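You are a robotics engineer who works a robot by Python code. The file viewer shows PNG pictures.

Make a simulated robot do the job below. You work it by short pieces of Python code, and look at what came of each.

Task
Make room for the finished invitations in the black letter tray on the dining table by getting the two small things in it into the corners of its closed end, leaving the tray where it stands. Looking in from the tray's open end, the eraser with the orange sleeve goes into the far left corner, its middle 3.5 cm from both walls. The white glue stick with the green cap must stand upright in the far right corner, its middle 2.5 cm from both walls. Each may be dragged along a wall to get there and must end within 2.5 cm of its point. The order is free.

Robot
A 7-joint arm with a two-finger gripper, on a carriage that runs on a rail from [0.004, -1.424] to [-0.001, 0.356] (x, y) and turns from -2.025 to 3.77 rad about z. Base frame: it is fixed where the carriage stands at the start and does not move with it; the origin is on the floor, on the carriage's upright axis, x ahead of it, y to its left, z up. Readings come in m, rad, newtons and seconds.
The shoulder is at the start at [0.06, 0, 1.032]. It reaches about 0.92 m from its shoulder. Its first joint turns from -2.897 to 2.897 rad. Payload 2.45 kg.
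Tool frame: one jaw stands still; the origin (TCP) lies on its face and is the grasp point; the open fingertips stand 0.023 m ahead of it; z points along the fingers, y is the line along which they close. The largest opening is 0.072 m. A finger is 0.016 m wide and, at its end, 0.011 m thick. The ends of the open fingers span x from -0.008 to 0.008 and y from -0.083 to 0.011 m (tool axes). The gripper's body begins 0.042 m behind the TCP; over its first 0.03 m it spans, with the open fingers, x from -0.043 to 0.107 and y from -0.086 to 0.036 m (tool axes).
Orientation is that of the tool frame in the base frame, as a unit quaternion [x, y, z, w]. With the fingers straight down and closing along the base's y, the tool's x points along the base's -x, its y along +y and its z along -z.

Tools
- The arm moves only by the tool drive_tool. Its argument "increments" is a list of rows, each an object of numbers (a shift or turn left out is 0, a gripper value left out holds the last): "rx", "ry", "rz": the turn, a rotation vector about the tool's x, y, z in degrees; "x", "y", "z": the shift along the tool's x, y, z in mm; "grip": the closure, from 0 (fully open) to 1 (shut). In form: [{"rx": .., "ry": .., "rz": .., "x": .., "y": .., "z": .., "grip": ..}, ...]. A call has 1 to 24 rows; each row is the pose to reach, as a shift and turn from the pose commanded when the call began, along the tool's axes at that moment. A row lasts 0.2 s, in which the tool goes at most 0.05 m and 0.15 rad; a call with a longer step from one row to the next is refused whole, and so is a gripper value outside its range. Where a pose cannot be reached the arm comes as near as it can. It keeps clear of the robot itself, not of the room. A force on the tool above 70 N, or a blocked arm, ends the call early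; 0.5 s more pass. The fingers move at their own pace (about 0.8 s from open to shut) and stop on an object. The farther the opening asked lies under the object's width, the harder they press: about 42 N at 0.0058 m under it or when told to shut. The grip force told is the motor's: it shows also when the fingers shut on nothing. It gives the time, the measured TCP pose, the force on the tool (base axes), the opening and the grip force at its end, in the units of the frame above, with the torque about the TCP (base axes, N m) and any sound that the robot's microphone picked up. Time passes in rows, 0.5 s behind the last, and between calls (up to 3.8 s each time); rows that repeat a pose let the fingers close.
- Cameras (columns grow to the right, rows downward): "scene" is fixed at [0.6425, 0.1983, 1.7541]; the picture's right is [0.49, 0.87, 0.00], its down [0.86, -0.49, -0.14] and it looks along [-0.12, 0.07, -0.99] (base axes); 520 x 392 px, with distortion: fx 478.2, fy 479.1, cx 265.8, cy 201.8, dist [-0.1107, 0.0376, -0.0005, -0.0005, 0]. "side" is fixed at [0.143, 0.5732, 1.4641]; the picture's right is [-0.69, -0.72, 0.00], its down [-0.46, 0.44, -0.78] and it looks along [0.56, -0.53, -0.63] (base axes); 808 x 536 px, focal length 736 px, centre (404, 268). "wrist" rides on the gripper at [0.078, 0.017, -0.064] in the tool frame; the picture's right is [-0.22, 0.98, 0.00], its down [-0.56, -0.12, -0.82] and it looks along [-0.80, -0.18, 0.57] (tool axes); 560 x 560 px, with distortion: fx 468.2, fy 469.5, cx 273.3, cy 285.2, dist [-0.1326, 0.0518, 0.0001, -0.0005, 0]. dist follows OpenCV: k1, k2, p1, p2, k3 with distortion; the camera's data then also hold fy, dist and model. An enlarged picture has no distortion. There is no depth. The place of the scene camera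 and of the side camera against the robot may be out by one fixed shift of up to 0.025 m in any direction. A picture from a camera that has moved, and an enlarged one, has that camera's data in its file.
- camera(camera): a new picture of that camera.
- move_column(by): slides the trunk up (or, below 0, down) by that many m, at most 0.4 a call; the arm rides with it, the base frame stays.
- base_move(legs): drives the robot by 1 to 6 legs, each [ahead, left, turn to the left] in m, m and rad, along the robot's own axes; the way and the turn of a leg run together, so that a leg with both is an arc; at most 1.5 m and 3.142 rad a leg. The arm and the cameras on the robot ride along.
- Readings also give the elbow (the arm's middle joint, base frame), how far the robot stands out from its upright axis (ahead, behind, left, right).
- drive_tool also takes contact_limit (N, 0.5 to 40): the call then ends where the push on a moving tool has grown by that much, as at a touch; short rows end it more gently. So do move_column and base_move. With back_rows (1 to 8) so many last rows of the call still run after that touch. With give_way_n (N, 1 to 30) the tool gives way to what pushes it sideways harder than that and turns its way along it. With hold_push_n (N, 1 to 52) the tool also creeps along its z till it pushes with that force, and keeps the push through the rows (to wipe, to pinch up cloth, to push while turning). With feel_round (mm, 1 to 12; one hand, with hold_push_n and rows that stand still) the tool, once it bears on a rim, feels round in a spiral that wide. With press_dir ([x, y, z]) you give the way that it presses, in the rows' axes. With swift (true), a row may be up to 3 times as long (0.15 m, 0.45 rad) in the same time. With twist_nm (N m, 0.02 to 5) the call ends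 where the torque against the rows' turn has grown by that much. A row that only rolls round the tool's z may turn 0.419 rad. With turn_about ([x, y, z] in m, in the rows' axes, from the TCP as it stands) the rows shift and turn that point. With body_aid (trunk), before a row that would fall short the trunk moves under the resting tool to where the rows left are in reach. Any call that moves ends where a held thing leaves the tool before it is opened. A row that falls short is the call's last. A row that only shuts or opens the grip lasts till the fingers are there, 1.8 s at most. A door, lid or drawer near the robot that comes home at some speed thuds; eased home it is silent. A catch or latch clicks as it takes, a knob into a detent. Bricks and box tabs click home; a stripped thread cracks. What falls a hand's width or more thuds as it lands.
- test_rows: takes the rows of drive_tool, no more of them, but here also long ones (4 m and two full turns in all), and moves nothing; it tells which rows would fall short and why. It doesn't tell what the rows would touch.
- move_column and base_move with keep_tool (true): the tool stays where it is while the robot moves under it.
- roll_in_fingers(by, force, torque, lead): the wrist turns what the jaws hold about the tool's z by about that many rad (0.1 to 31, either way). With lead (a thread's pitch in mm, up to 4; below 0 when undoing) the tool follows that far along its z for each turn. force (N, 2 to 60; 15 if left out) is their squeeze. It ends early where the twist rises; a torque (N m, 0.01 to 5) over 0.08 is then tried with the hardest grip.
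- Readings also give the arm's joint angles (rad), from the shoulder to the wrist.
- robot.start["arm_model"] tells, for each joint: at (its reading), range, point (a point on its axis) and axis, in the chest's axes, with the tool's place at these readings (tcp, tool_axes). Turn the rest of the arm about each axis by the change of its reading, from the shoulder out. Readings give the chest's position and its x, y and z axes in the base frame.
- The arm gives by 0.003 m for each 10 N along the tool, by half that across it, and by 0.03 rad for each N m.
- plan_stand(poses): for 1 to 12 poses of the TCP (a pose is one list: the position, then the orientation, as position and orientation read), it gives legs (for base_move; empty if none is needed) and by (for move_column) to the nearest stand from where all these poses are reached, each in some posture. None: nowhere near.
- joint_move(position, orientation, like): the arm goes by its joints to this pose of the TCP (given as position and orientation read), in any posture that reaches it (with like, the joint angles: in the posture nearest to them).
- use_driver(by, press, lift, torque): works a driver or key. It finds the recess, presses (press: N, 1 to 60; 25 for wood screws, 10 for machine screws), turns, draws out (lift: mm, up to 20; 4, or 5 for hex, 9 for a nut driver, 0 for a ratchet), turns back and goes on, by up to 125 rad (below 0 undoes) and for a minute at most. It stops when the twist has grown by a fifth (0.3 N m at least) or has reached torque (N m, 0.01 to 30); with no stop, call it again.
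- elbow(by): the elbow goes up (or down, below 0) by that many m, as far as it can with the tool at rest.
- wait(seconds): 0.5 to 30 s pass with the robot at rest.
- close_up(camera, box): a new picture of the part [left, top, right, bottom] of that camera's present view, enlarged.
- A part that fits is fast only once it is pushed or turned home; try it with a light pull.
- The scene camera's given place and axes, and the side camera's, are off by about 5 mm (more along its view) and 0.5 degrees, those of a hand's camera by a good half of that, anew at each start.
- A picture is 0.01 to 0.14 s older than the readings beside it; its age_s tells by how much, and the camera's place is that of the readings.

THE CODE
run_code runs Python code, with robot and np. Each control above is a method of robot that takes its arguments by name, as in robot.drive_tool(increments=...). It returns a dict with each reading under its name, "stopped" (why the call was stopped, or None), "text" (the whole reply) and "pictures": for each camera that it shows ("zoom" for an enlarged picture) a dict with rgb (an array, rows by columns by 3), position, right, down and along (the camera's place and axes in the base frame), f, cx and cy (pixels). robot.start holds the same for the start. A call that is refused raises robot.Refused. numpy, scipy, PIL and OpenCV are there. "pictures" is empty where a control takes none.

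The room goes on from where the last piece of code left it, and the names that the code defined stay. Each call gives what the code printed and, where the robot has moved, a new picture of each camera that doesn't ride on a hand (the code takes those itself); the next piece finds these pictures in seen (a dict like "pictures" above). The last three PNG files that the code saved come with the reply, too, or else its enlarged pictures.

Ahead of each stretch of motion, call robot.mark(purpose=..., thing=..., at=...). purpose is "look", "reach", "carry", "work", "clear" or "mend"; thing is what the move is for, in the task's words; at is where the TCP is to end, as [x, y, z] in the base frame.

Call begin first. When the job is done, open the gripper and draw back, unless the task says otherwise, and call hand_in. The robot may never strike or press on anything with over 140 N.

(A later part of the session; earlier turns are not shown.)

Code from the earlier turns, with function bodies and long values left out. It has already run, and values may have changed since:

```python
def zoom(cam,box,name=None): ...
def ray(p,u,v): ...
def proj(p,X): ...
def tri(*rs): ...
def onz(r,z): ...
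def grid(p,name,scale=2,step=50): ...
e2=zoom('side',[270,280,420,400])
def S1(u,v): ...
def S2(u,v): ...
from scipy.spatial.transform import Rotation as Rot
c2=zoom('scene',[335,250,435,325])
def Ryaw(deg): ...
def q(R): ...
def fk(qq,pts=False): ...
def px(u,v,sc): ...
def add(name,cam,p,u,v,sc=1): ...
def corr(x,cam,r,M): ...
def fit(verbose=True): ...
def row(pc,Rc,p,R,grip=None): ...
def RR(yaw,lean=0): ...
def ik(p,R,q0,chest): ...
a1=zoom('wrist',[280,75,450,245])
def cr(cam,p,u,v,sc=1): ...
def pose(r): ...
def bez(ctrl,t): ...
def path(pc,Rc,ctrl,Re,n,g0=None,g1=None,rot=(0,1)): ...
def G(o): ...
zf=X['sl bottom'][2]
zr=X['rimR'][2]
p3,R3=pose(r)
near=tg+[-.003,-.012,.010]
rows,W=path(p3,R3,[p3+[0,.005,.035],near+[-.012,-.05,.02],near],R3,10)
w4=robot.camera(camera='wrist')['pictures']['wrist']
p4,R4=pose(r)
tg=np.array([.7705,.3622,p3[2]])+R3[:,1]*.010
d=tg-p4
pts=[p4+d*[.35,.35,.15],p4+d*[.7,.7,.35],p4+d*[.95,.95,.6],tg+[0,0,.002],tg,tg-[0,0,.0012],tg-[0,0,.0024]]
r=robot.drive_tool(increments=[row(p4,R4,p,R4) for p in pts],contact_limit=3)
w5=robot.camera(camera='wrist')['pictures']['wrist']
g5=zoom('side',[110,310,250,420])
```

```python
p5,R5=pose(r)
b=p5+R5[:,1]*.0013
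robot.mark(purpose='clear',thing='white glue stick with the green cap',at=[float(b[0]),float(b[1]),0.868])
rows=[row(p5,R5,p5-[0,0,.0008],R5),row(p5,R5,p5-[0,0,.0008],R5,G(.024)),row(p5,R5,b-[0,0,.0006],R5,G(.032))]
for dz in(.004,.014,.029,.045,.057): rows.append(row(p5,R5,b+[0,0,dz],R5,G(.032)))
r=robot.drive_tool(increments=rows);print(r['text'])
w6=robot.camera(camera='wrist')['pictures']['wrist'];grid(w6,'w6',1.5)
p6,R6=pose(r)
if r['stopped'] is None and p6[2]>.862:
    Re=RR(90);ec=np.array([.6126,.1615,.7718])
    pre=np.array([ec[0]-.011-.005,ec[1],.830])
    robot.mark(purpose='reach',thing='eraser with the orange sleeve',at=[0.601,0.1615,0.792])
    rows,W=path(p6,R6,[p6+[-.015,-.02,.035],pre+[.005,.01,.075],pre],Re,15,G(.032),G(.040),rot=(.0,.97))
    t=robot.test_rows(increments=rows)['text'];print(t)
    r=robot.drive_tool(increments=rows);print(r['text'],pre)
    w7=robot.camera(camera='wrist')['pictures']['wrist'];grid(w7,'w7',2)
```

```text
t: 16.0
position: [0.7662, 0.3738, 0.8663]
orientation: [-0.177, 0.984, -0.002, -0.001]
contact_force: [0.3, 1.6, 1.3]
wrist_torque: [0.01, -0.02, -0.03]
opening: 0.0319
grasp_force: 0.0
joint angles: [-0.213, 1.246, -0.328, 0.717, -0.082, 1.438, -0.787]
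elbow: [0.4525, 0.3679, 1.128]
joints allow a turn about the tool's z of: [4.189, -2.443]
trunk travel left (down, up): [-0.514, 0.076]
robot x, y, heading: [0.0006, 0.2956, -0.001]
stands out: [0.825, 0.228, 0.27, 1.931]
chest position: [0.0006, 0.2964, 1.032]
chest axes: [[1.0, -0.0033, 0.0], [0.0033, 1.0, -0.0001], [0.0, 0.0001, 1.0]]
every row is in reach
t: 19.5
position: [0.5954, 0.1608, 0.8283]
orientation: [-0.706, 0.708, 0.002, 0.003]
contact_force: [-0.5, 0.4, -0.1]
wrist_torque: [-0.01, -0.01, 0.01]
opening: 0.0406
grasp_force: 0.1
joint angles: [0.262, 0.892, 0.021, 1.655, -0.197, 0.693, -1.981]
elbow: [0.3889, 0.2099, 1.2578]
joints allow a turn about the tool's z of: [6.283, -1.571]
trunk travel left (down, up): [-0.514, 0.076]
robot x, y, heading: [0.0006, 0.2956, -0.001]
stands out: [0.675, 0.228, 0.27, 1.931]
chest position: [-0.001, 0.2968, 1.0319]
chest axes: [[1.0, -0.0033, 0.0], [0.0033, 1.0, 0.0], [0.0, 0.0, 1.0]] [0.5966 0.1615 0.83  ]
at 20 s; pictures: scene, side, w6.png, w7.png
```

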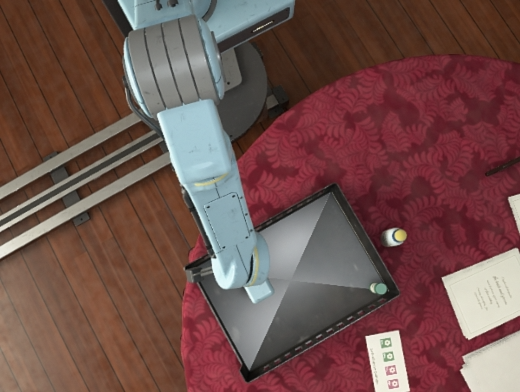

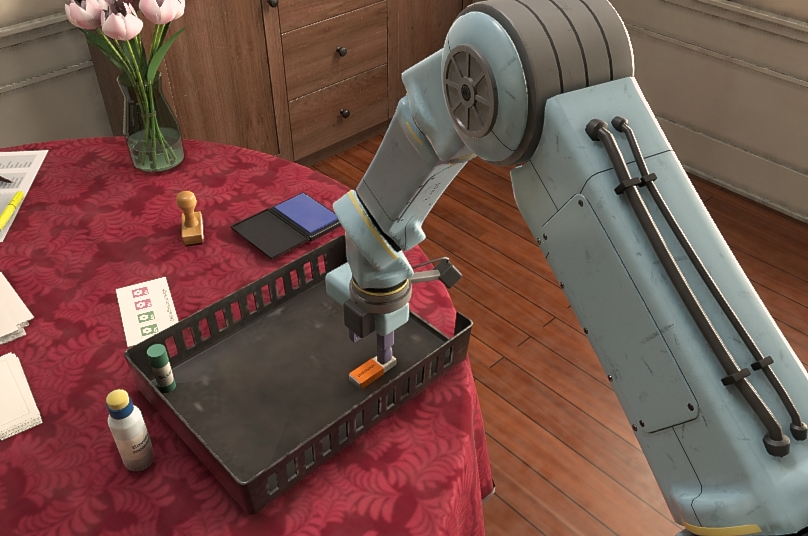

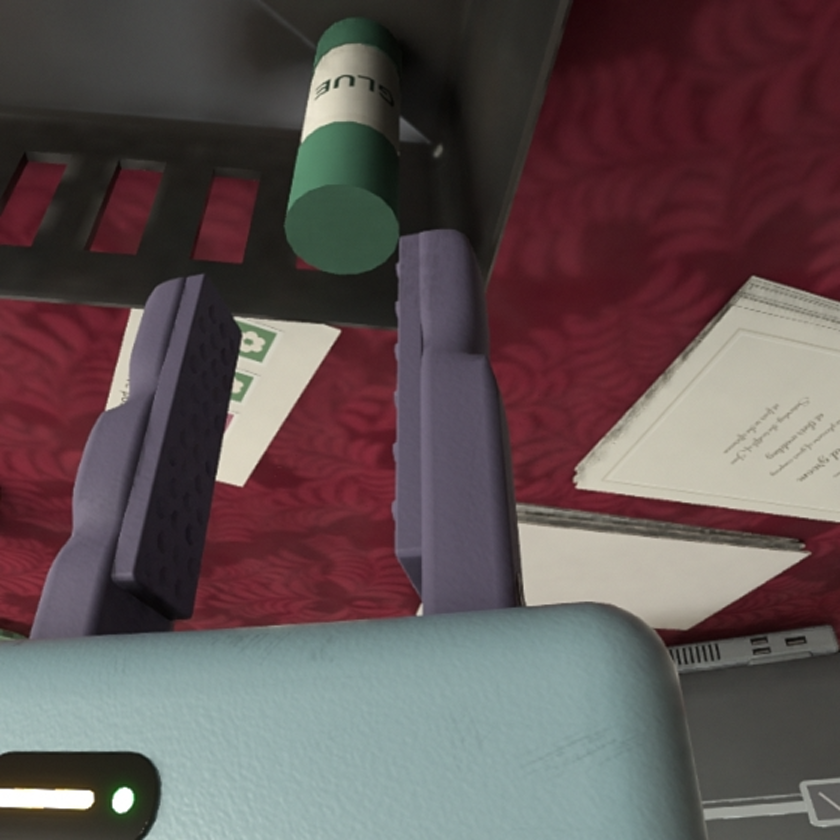

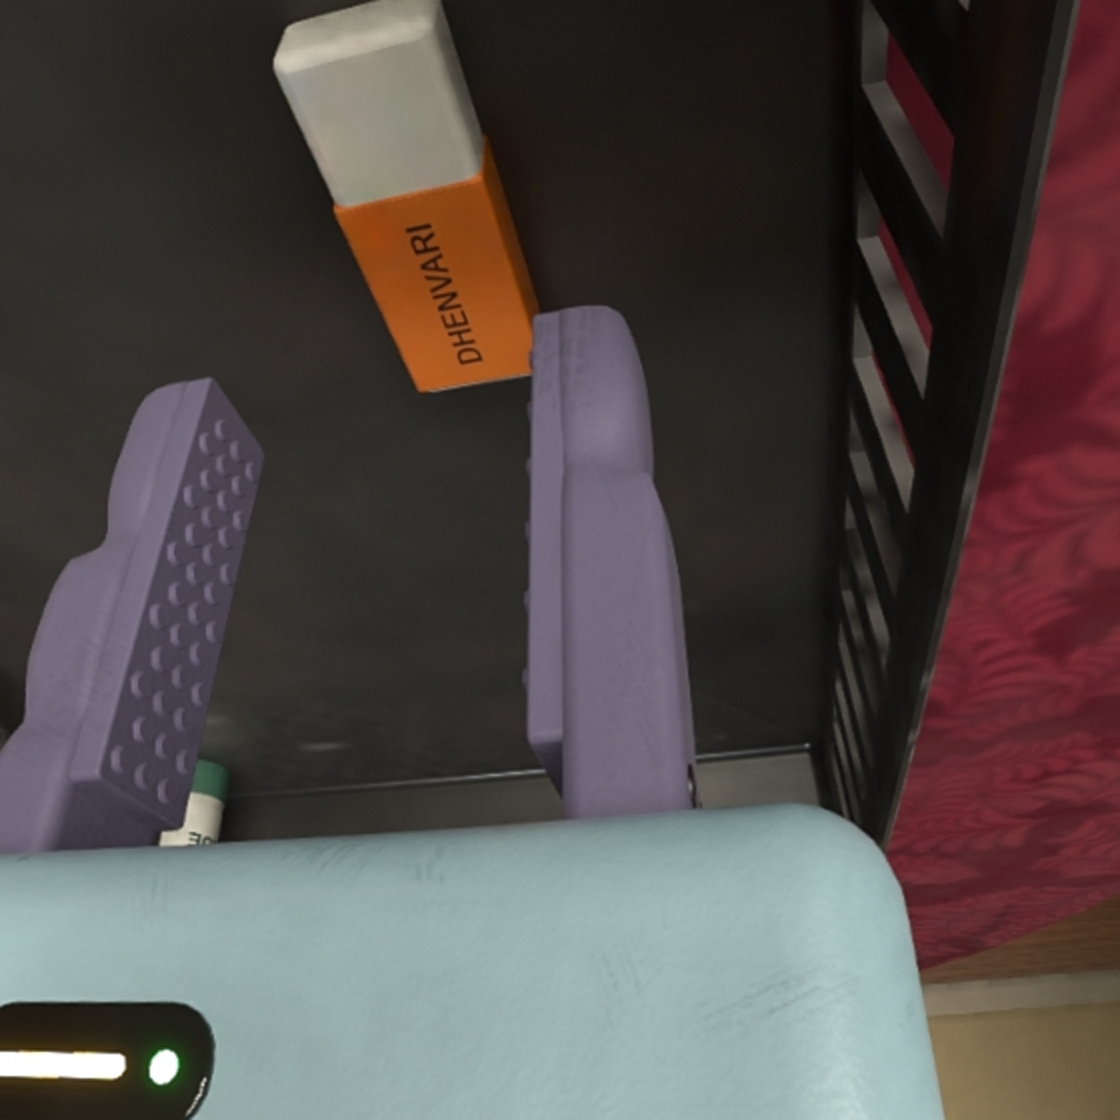

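```python
p7,R7=pose(r)
for k,uv in(('sl mid outer',(334,209)),('sl mid robot',(483,178)),('sl far outer',(418,391))): add(k,'wrist',w7,*uv,2)
add('sl mid bottom','wrist',w7,487,137,2);add('sl mid bottom','wrist',a1,403,124,2);add('sl mid bottom','side',e2,865,628,1.5)
cal,X=fit()
for z in(.824,.827,.83): print(z,[onz(cr('wrist',w7,*uv,2),z) for uv in((1080,5),(987,440),(890,845))])
```

```text
cost 14.76234784281548 [-0.0105 -0.004  -0.0025 -0.0021 -0.0004  0.0003  0.001  -0.0062  0.0004
 -0.0015  0.0003 -0.0007 -0.0104  0.0045 -0.0045  0.0013  0.0008  0.001
  0.     -0.0027  0.0022]
sl far robot [0.602  0.1902 0.7764] [0.0005 0.0004 0.0009]
sl far outer [0.6239 0.1901 0.776 ] [0.0004 0.0004 0.0006]
sl mid robot [0.6018 0.1527 0.7767] [0.0004 0.0003 0.0007]
sl mid outer [0.6239 0.1526 0.7761] [0.0004 0.0003 0.0007]
wh robot [0.6025 0.1304 0.7757] [0.0006 0.0006 0.0011]
wh outer [0.6235 0.1303 0.7748] [0.0006 0.0006 0.0011]
glue top [0.7326 0.1904 0.8287] [0.0007 0.0004 0.0008]
ink1 [ 0.9856 -0.0167  0.7715] [0.0014 0.0007 0.0011]
ink2 [ 0.8911 -0.0168  0.7715] [0.0011 0.0006 0.001 ]
ink3 [0.8905 0.0422 0.7728] [0.0011 0.0006 0.0009]
ink4 [0.9843 0.043  0.7728] [0.0014 0.0007 0.001 ]
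post top [0.7698 0.0495 0.823 ] [0.0008 0.0006 0.0007]
post low [0.7699 0.0521 0.7709] [0.0008 0.0006 0.0008]
rimL [0.5493 0.389  0.8263] [0.0008 0.0006 0.0012]
rimR [0.7967 0.3893 0.8239] [0.0011 0.0006 0.0013]
sl bottom [0.6019 0.1905 0.7654] [0.0009 0.0005 0.0013]
sl mid bottom [0.6016 0.1527 0.7657] [0.0005 0.0004 0.0007]
0.824 [array([0.5458, 0.1196, 0.824 ]), array([0.5462, 0.1664, 0.824 ]), array([0.5462, 0.3076, 0.824 ])]
0.827 [array([0.5472, 0.1181, 0.827 ]), array([0.5476, 0.1627, 0.827 ]), array([0.5475, 0.2977, 0.827 ])]
0.83 [array([0.5486, 0.1165, 0.83  ]), array([0.5489, 0.1591, 0.83  ]), array([0.5489, 0.2879, 0.83  ])]
at 20 s; pictures: none, as the robot has not moved
```

```python
gp=np.array([.6003,.1612,.7914])
rows,W=path(p7,R7,[[p7[0]+.001,.1612,.803],gp],Re,6,G(.040),G(.040))
rows+= [dict(rows[-1],grip=G(.031)),dict(rows[-1],grip=G(.024)),dict(rows[-1],grip=G(.0175))]
r=robot.drive_tool(increments=rows);print(r['text'],gp)
w8=robot.camera(camera='wrist')['pictures']['wrist'];grid(w8,'w8',2)
g8=zoom('side',[320,310,440,410]);grid(g8,'g8',1)
```

```text
t: 22.2
position: [0.6002, 0.1614, 0.7935]
orientation: [-0.705, 0.709, 0.001, -0.003]
contact_force: [-1.0, 0.0, -0.2]
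mean force: [-0.09, -0.09, -0.21]
wrist_torque: [-0.01, -0.03, 0.01]
opening: 0.0165
grasp_force: 0.0
joint angles: [0.25, 0.969, 0.016, 1.621, -0.195, 0.644, -1.951]
elbow: [0.4042, 0.2064, 1.2296]
joints allow a turn about the tool's z of: [6.283, -1.571]
trunk travel left (down, up): [-0.514, 0.076]
robot x, y, heading: [0.0006, 0.2956, -0.001]
stands out: [0.68, 0.228, 0.27, 1.931]
chest position: [-0.001, 0.2967, 1.0319]
chest axes: [[1.0, -0.0034, -0.0001], [0.0034, 1.0, 0.0001], [0.0001, -0.0001, 1.0]] [0.6003 0.1612 0.7914]
at 22 s; pictures: scene, side, w8.png, g8.png
```

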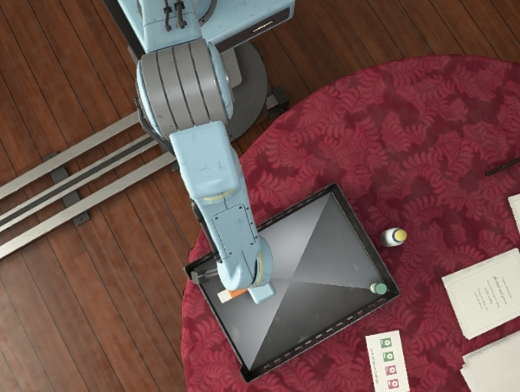

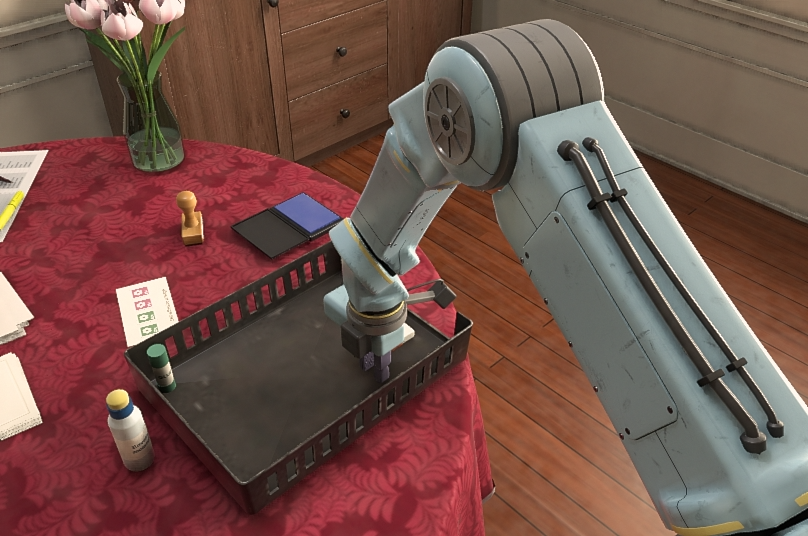

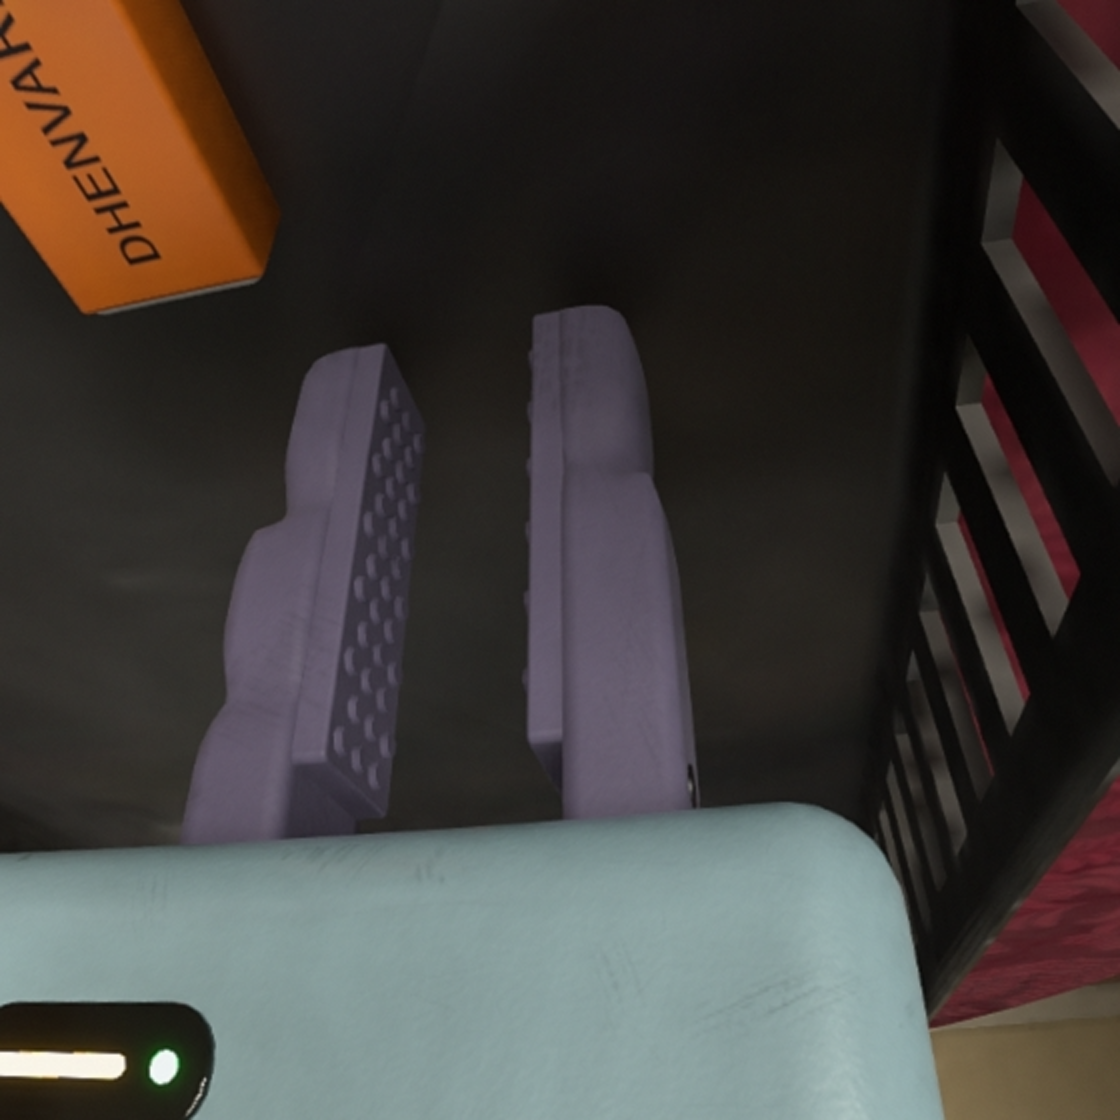

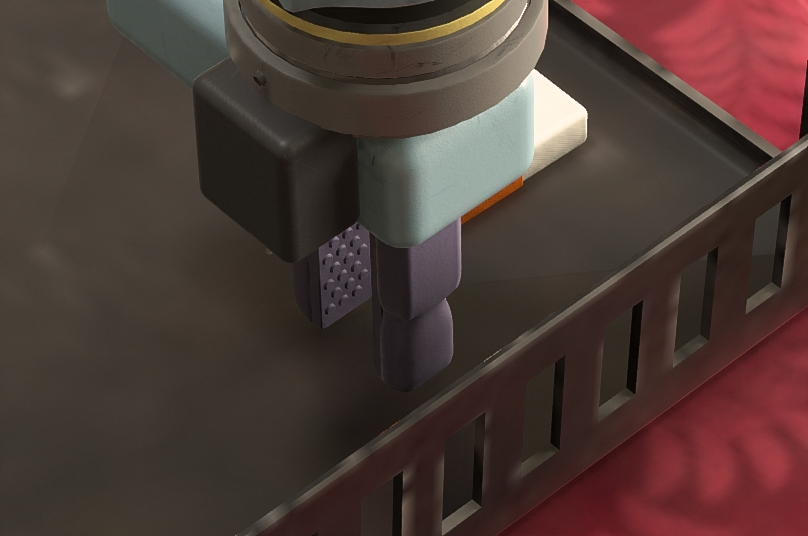

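```python
p8,R8=pose(r)
ze=.7764
w9=robot.camera(camera='wrist')['pictures']['wrist'];grid(w9,'w9',1)
print('diff',np.abs(w9['rgb'].astype(float)-w8['rgb']).mean())
for n,uv,z in(('far outer',(84,314),ze),('far robot',(262,274),ze),('bottom',(280,215),.7657),('outer edge',(0,203),ze),('bottom edge',(180,0),.7657)): print(n,onz(cr('wrist',w8,*uv,2),z))
print('side white',onz(cr('side',g8,587,112),ze),'sleeve',onz(cr('side',g8,522,187),.7657))
e3=zoom('scene',[175,245,305,345]);grid(e3,'e3',2)
```

```text
diff 8.489301658163265
far outer [0.6455 0.1378 0.7764]
far robot [0.6237 0.1382 0.7764]
bottom [0.6237 0.1382 0.7657]
outer edge [0.6454 0.1232 0.7764]
bottom edge [0.6227 0.1141 0.7657]
side white [0.6224 0.0793 0.7764] sleeve [0.6223 0.1014 0.7657]
at 22 s; pictures: w9.png, e3.png
```

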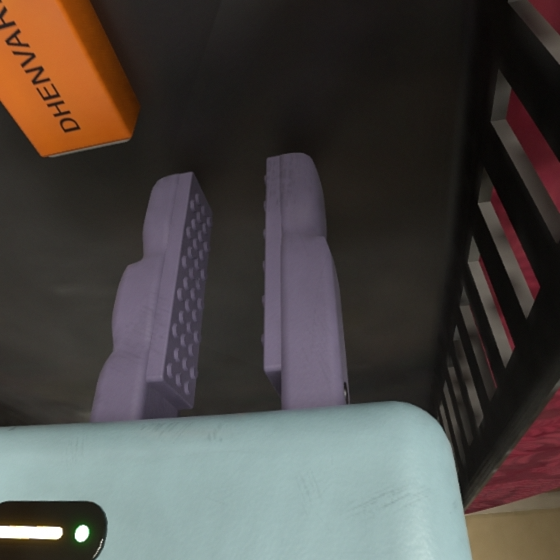

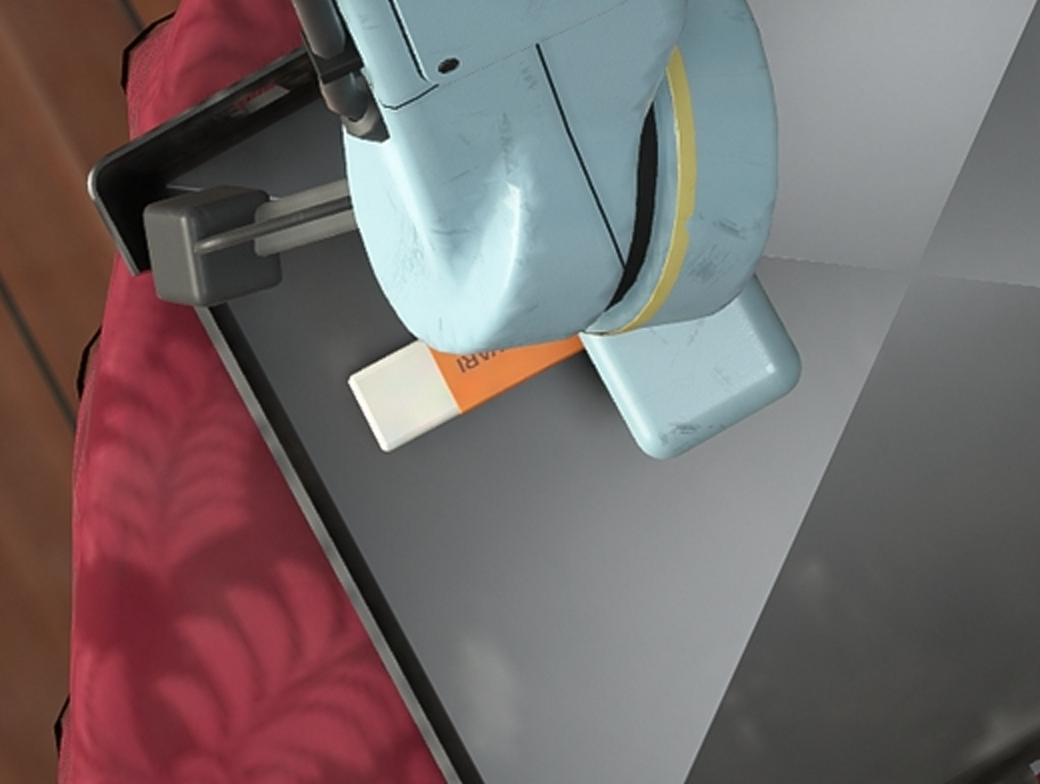

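```python
print([onz(cr('scene',e3,*uv,2),ze) for uv in((347,378),(385,453),(461,413),(580,349))])
Re2=RR(88.6);ec=np.array([.6338,.109,.7914])
gp=ec+Re2[:,1]*(.011+.0015)
robot.mark(purpose='mend',thing='eraser with the orange sleeve',at=[float(a) for a in gp])
rows,W=path(p8,R8,[p8+[.002,0,.036],gp+[-.008,0,.042],gp],Re2,10,G(.0175),G(.040),rot=(0,.4))
print(W)
r=robot.drive_tool(increments=rows);print(r['text'],gp)
w10=robot.camera(camera='wrist')['pictures']['wrist'];grid(w10,'w10',2)
```

```text
[array([0.623 , 0.0778, 0.7764]), array([0.6447, 0.0772, 0.7764]), array([0.6455, 0.0994, 0.7764]), array([0.6464, 0.1343, 0.7764])]
[[0.6005 0.1612 0.7976]
 [0.6013 0.1594 0.8048]
 [0.6029 0.1544 0.8131]
 [0.6055 0.1454 0.8195]
 [0.609  0.1339 0.8217]
 [0.6128 0.1227 0.8186]
 [0.6162 0.1147 0.8112]
 [0.6188 0.1108 0.8026]
 [0.6205 0.1095 0.7955]
 [0.6213 0.1093 0.7914]]
t: 24.5
position: [0.6219, 0.1086, 0.7906]
orientation: [-0.7, 0.714, -0.003, 0.002]
contact_force: [-0.8, 0.2, 0.9]
wrist_torque: [0.02, -0.01, 0.0]
opening: 0.0401
grasp_force: 0.1
joint angles: [0.337, 1.03, 0.031, 1.473, -0.234, 0.738, -2.033]
elbow: [0.4061, 0.1778, 1.2076]
joints allow a turn about the tool's z of: [6.283, -1.396]
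trunk travel left (down, up): [-0.514, 0.076]
robot x, y, heading: [0.0006, 0.2956, -0.001]
stands out: [0.701, 0.228, 0.27, 1.931]
chest position: [-0.001, 0.2967, 1.0319]
chest axes: [[1.0, -0.0034, -0.0001], [0.0034, 1.0, 0.0001], [0.0001, -0.0001, 1.0]] [0.6213 0.1093 0.7914]
at 25 s; pictures: scene, side, w10.png
```

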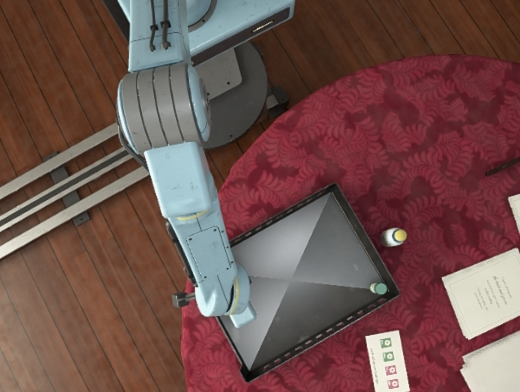

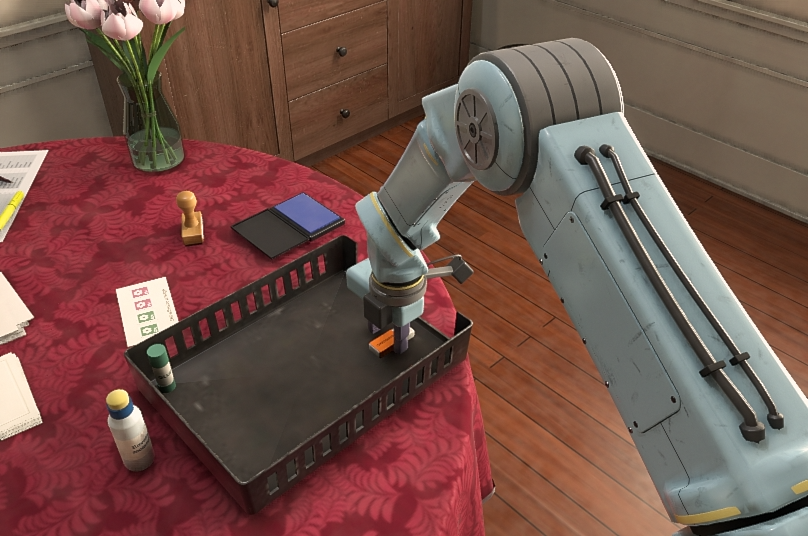

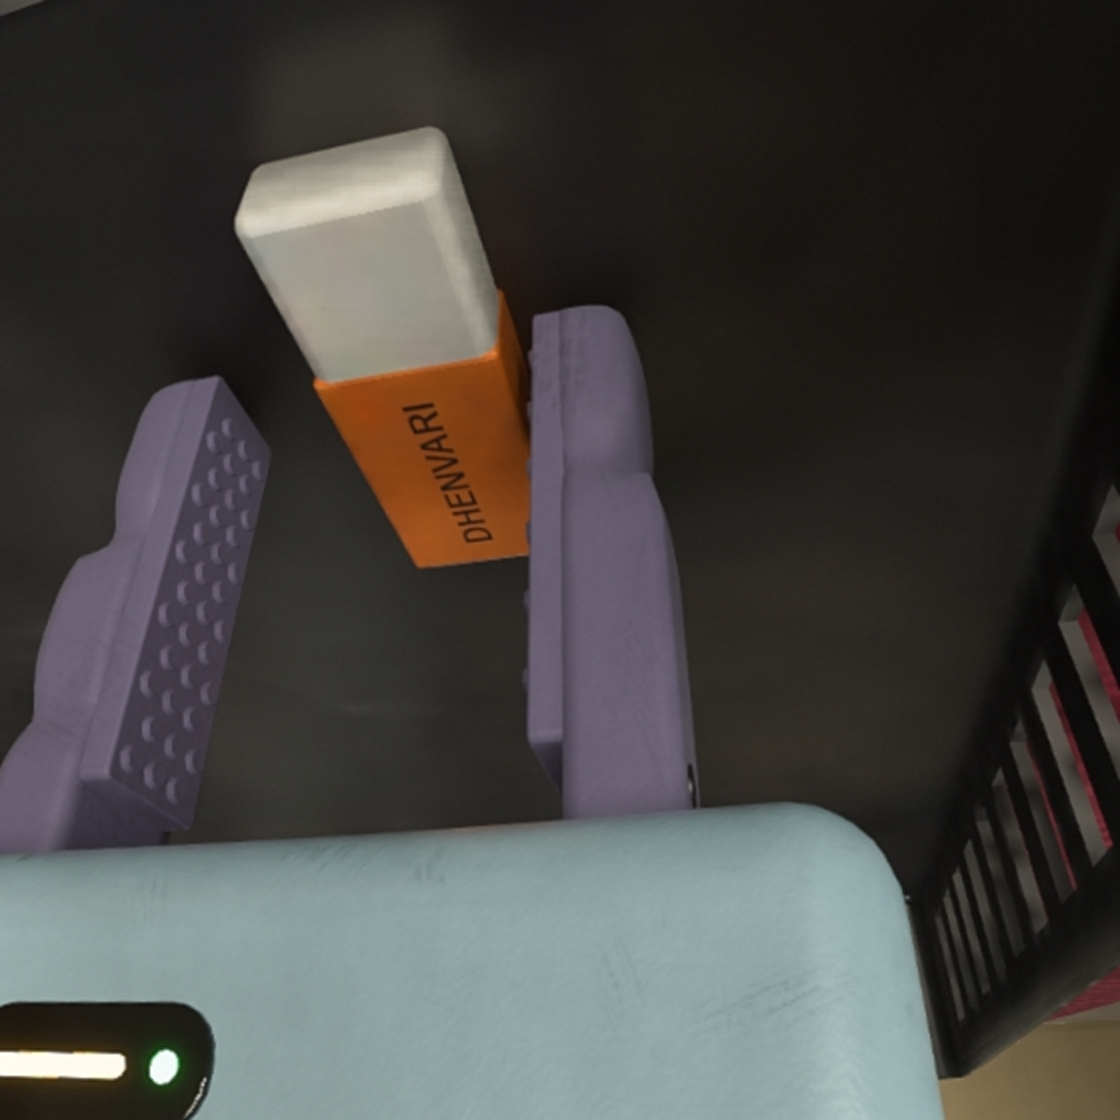

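```python
r=robot.drive_tool(increments=[dict(grip=G(.028)),dict(grip=G(.0175))]);print(r['text'])
w11=robot.camera(camera='wrist')['pictures']['wrist'];grid(w11,'w11',2)
```

```text
t: 25.7
position: [0.6229, 0.1114, 0.7904]
orientation: [-0.7, 0.714, -0.003, 0.002]
contact_force: [0.2, 0.0, 0.1]
mean force: [0.07, -0.08, 0.23]
wrist_torque: [-0.02, -0.01, -0.03]
opening: 0.021
grasp_force: 26.8
joint angles: [0.337, 1.03, 0.031, 1.473, -0.234, 0.738, -2.032]
elbow: [0.4061, 0.1778, 1.2076]
joints allow a turn about the tool's z of: [6.283, -1.396]
trunk travel left (down, up): [-0.514, 0.076]
robot x, y, heading: [0.0006, 0.2956, -0.001]
stands out: [0.701, 0.228, 0.27, 1.931]
chest position: [-0.0011, 0.2968, 1.0319]
chest axes: [[1.0, -0.0034, 0.0], [0.0034, 1.0, 0.0], [0.0, 0.0, 1.0]]
at 26 s; pictures: scene, side, w11.png
```

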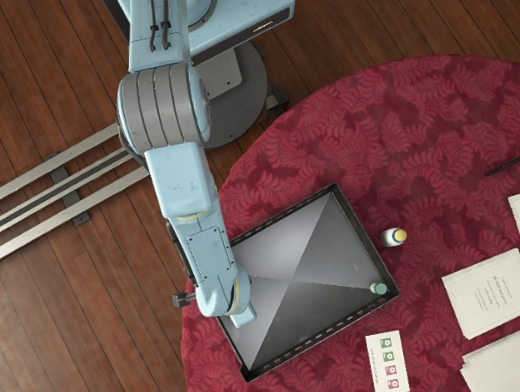

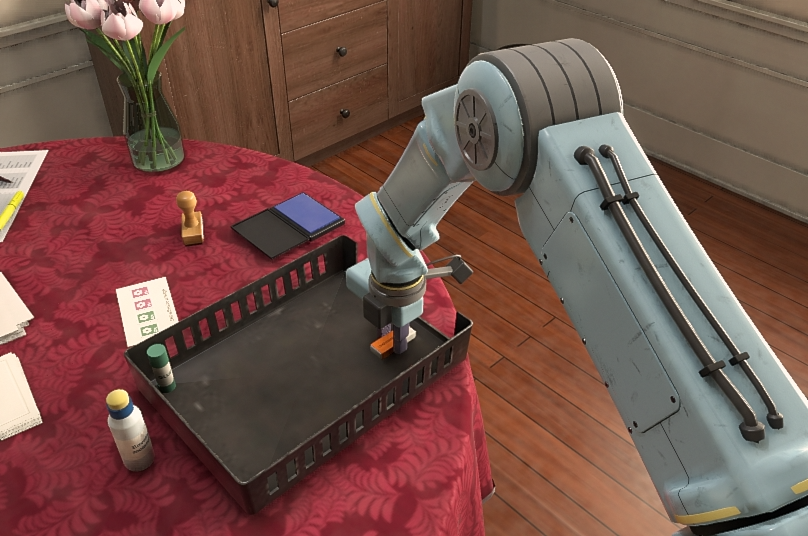

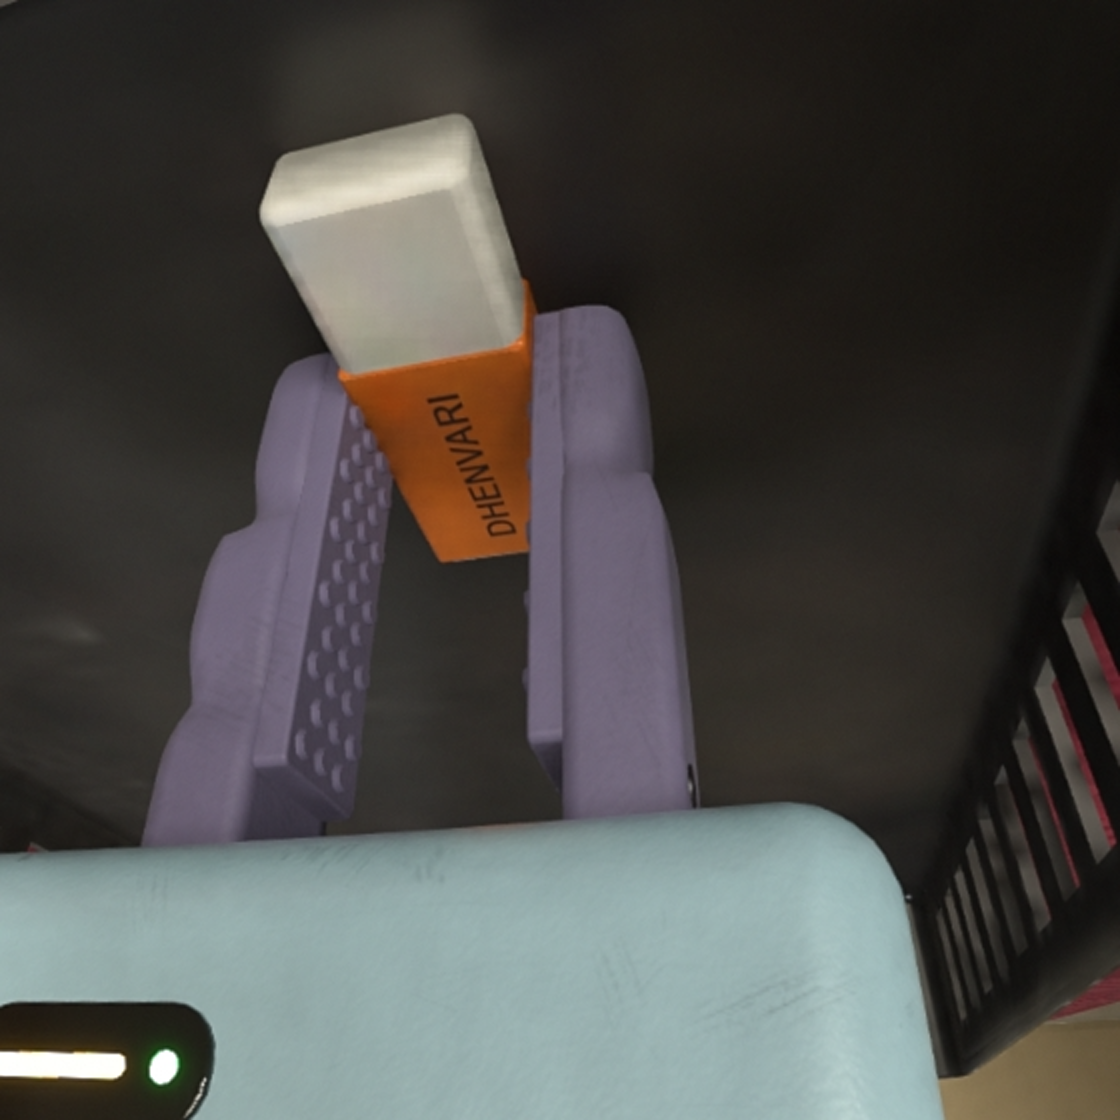

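```python
p9=np.array([.6222,.1099,.7906]);R9=pose(r)[1]
Rp=Rot.from_euler('z',1.1,degrees=True).as_matrix()@R9
tg=np.array([.5743,.353,p9[2]])
robot.mark(purpose='carry',thing='eraser with the orange sleeve',at=[float(a) for a in tg])
near=tg+[.0005,-.003,.007]
rows,W=path(p9,R9,[p9+[0,.005,.04],near+[.006,-.04,.03],near],Rp,11)
t=robot.test_rows(increments=rows)['text'];print(t)
r=robot.drive_tool(increments=rows);print(r['text'],near)
if r['stopped'] is None and r['opening']>.02:
    r=robot.drive_tool(increments=[row(near,Rp,p,Rp) for p in(tg+[0,-.0008,.004],tg+[0,0,.0015],tg,tg-[0,0,.0012],tg-[0,0,.0024])],contact_limit=3);print(r['text'],tg)
w12=robot.camera(camera='wrist')['pictures']['wrist'];grid(w12,'w12',2)
```

```text
every row is in reach
t: 28.4
position: [0.5743, 0.3503, 0.7975]
orientation: [-0.706, 0.708, 0.001, 0.001]
contact_force: [0.4, -0.5, 0.3]
wrist_torque: [0.03, 0.02, 0.02]
opening: 0.021
grasp_force: 27.0
joint angles: [-0.11, 0.899, -0.007, 1.791, -0.115, 0.524, -1.614]
elbow: [0.3989, 0.332, 1.253]
joints allow a turn about the tool's z of: [6.109, -2.094]
trunk travel left (down, up): [-0.514, 0.076]
robot x, y, heading: [0.0006, 0.2956, -0.001]
stands out: [0.653, 0.228, 0.27, 1.931]
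chest position: [-0.0001, 0.2967, 1.0301]
chest axes: [[1.0, -0.0034, 0.0], [0.0034, 1.0, 0.0001], [0.0, -0.0001, 1.0]] [0.5748 0.35   0.7976]
t: 30.0
position: [0.5738, 0.3525, 0.7897]
orientation: [-0.706, 0.708, 0.001, 0.001]
contact_force: [0.2, 1.0, -0.1]
wrist_torque: [-0.07, 0.0, -0.01]
opening: 0.021
grasp_force: 27.2
joint angles: [-0.117, 0.915, -0.007, 1.787, -0.113, 0.51, -1.604]
elbow: [0.4032, 0.3351, 1.2495]
joints allow a turn about the tool's z of: [5.934, -2.094]
trunk travel left (down, up): [-0.514, 0.076]
robot x, y, heading: [0.0006, 0.2956, -0.001]
stands out: [0.652, 0.228, 0.27, 1.931]
chest position: [-0.0001, 0.2968, 1.0301]
chest axes: [[1.0, -0.0034, 0.0], [0.0034, 1.0, 0.0], [0.0, 0.0, 1.0]]
stopped in row 5: the force on the tool changed by as much as was asked; the commanded pose now lies on the row's line, as far along as the tool got [0.5743 0.353  0.7906]
at 30 s; pictures: scene, side, w12.png
```

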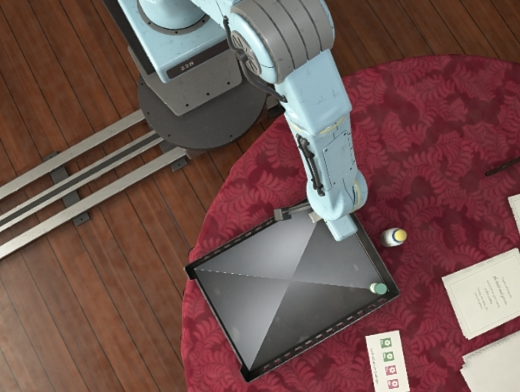

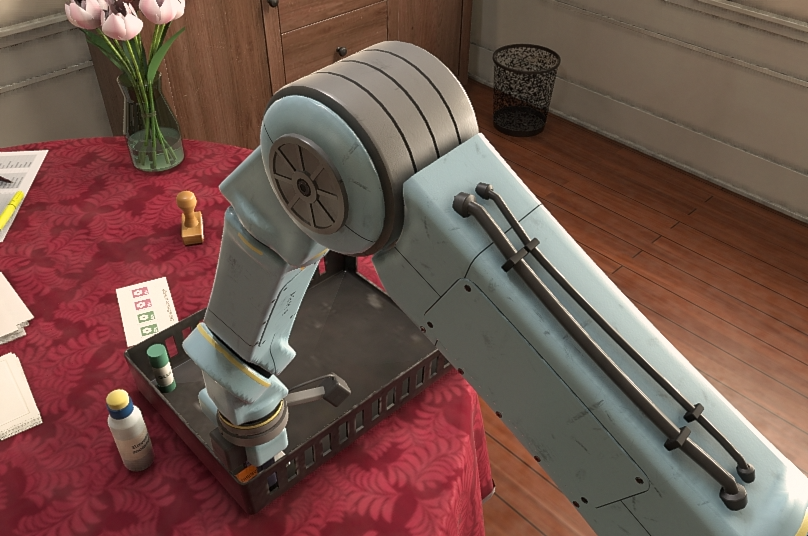

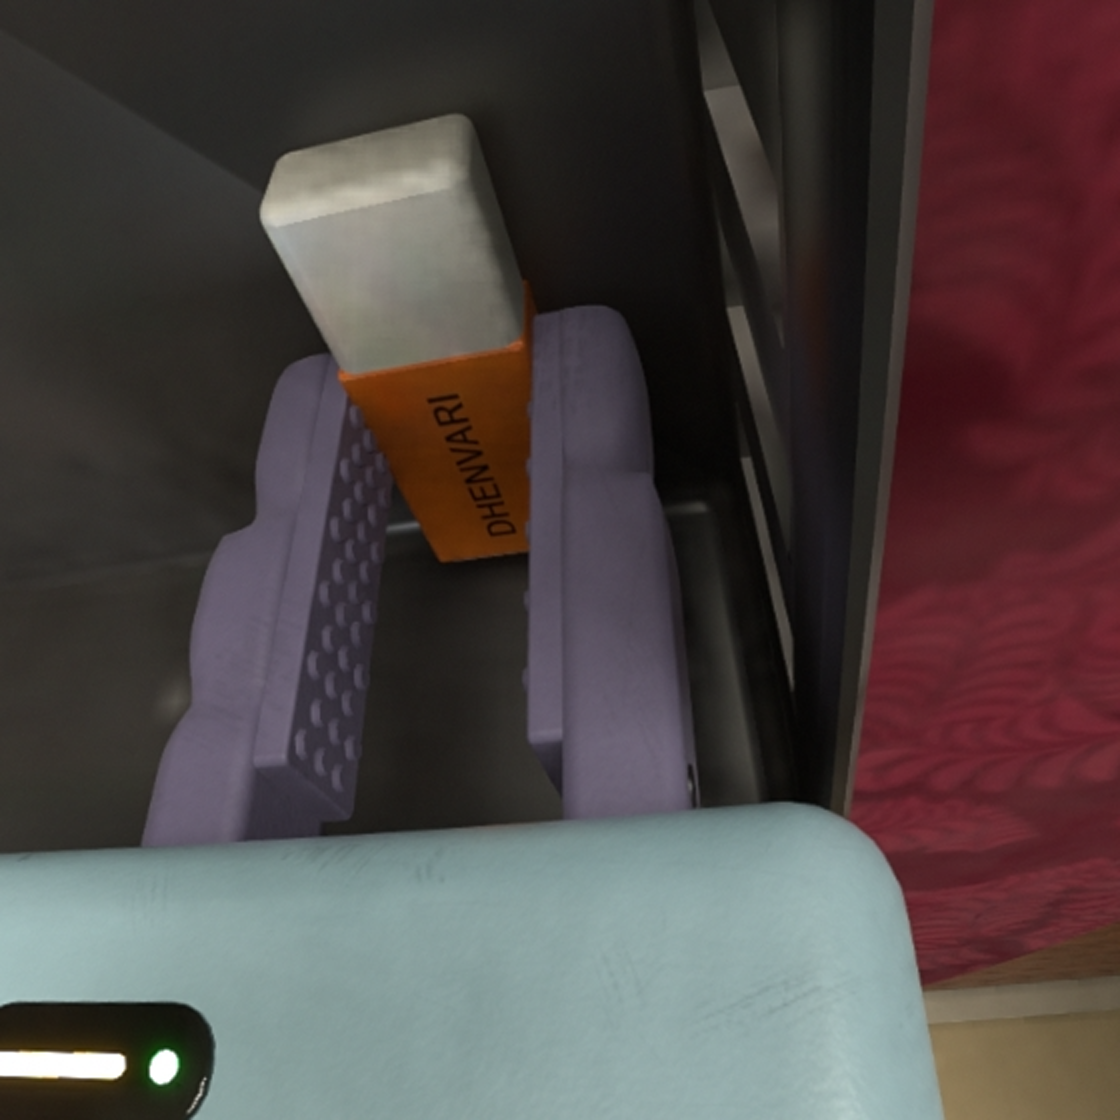

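```python
pa,Ra=pose(r)
end=np.array([.48,.335,.99])
b=pa+Ra[:,1]*.002
rows=[row(pa,Ra,pa,Ra,G(.027)),row(pa,Ra,b,Ra,G(.038))]
rr,W=path(b,Ra,[b+[0,0,.10],b+[0,0,.16],end],Ra,11)
for i,p in enumerate(W): rows.append(row(pa,Ra,p,Ra,max(0,G(.038)*(1-(i+1)/5))))
print(W);t=robot.test_rows(increments=rows)['text'];print(t)
if 'every row' in t:
    robot.mark(purpose='clear',thing='eraser with the orange sleeve',at=[float(a) for a in end])
    r=robot.drive_tool(increments=rows);print(r['text'])
    f1=zoom('scene',[270,175,445,310]);grid(f1,'f1',2)
    f2=zoom('side',[90,210,500,536],'f2')
    f3=zoom('scene',[170,165,420,392],'f3')
```

```text
[[0.5718 0.3525 0.7994]
 [0.5717 0.3525 0.8163]
 [0.5713 0.3524 0.8389]
 [0.5697 0.3521 0.8656]
 [0.5654 0.3513 0.8944]
 [0.5561 0.3495 0.9227]
 [0.5408 0.3466 0.9472]
 [0.5219 0.343  0.9656]
 [0.5034 0.3395 0.9782]
 [0.4886 0.3366 0.986 ]
 [0.48   0.335  0.99  ]]
every row is in reach
t: 33.3
position: [0.4791, 0.3357, 0.9889]
orientation: [-0.706, 0.708, -0.001, 0.002]
contact_force: [0.9, 0.3, -0.8]
wrist_torque: [0.02, 0.04, 0.03]
opening: 0.0719
grasp_force: 0.0
joint angles: [-0.082, 0.374, 0.016, 2.072, -0.216, 0.806, -1.681]
elbow: [0.2405, 0.3109, 1.396]
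joints allow a turn about the tool's z of: [6.283, -2.094]
trunk travel left (down, up): [-0.514, 0.076]
robot x, y, heading: [0.0006, 0.2956, -0.001]
stands out: [0.566, 0.228, 0.27, 1.931]
chest position: [0.0001, 0.2968, 1.0301]
chest axes: [[1.0, -0.0034, -0.0002], [0.0034, 1.0, 0.0], [0.0002, 0.0, 1.0]]
at 33 s; pictures: scene, side, f1.png, f2.png, f3.png
```

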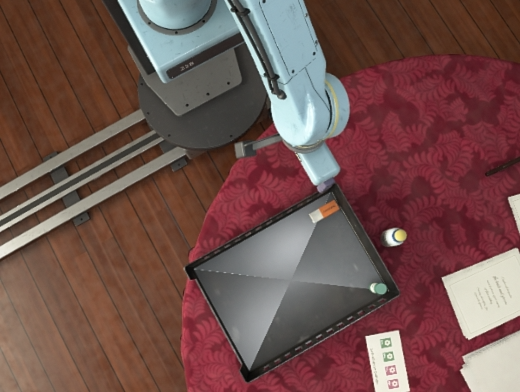

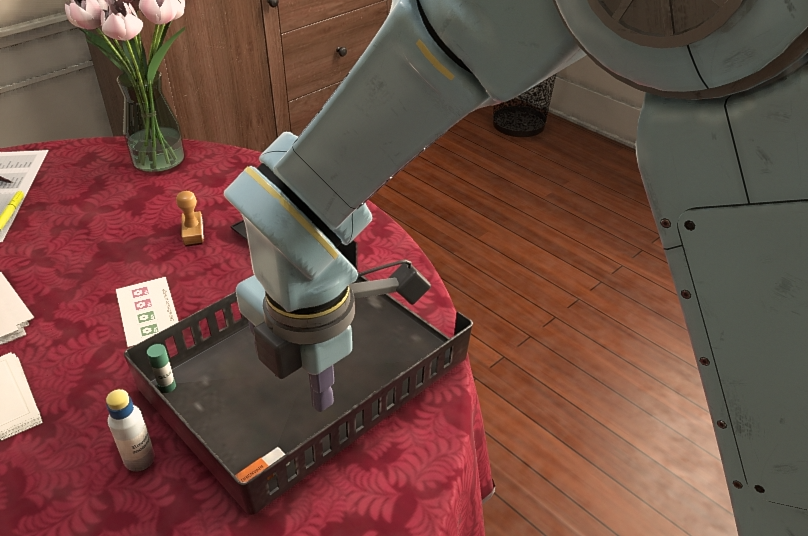

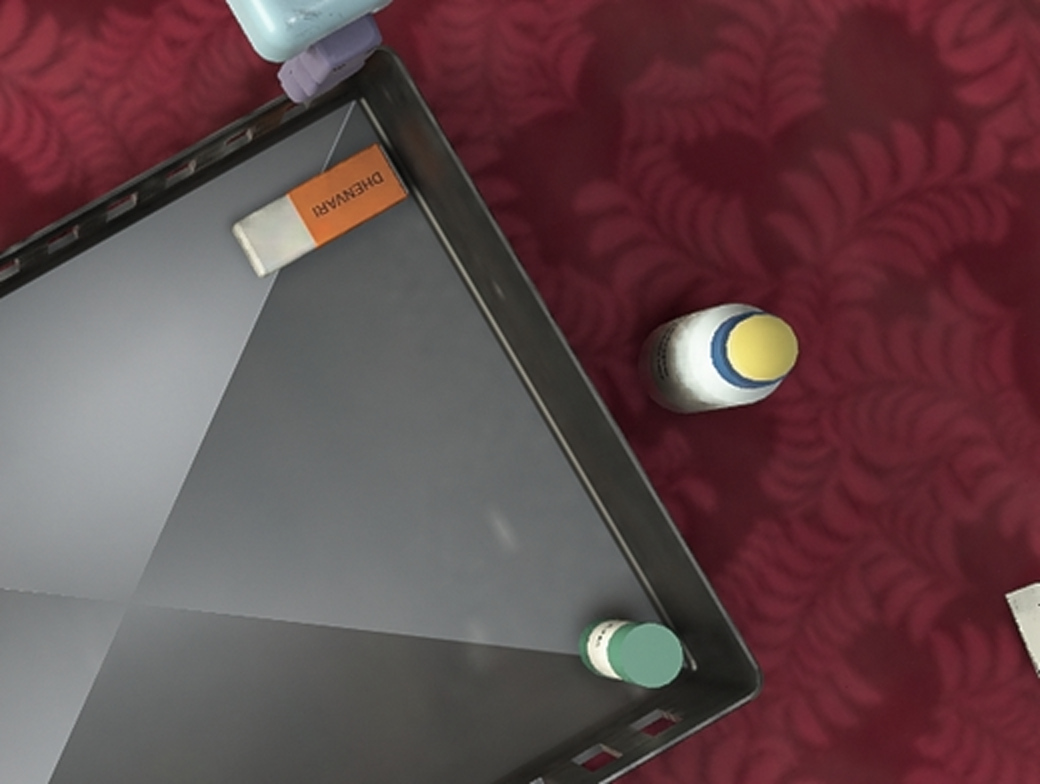

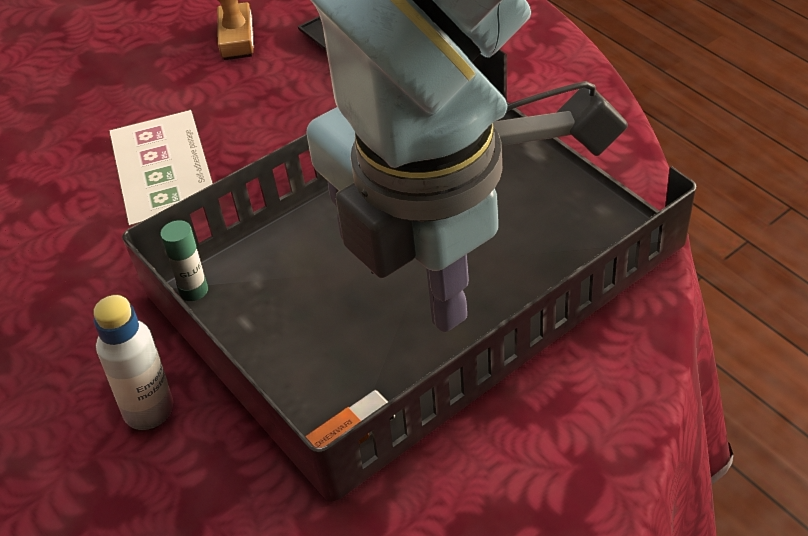

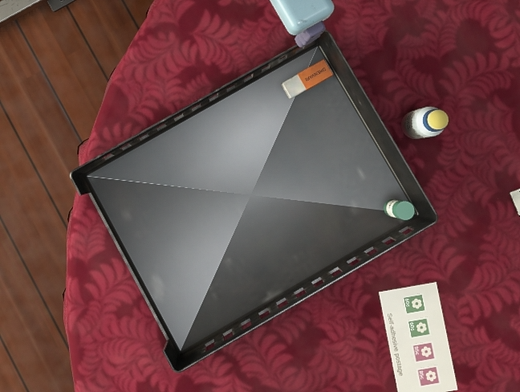

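```python
E=np.mean([onz(cr('scene',f1,*uv,2),ze) for uv in((232,226),(260,277),(380,143),(409,196))],axis=0)
Gt=tri(cr('scene',f1,651,656,2),cr('side',f2,175,230))[0]
print(E,'left wall',E[0]-.550,'end wall',.389-E[1]);print(Gt,'right wall',.7965-Gt[0],'end wall',.389-Gt[1])
print('rim corner now',onz(cr('scene',f1,760,684,2),X['rimR'][2]),'before',onz(cr('scene',c2,668,448,2),X['rimR'][2]))
```

```text
[0.5851 0.3494 0.7764] left wall 0.03510132595913684 end wall 0.039645205263122874
[0.7706 0.3612 0.8295] right wall 0.02585422213038402 end wall 0.02775917917108478
rim corner now [0.797  0.3888 0.8239] before [0.7967 0.3893 0.8239]
at 33 s; pictures: none, as the robot has not moved
```

Request:
hand_in()

```text
Handed in.
```

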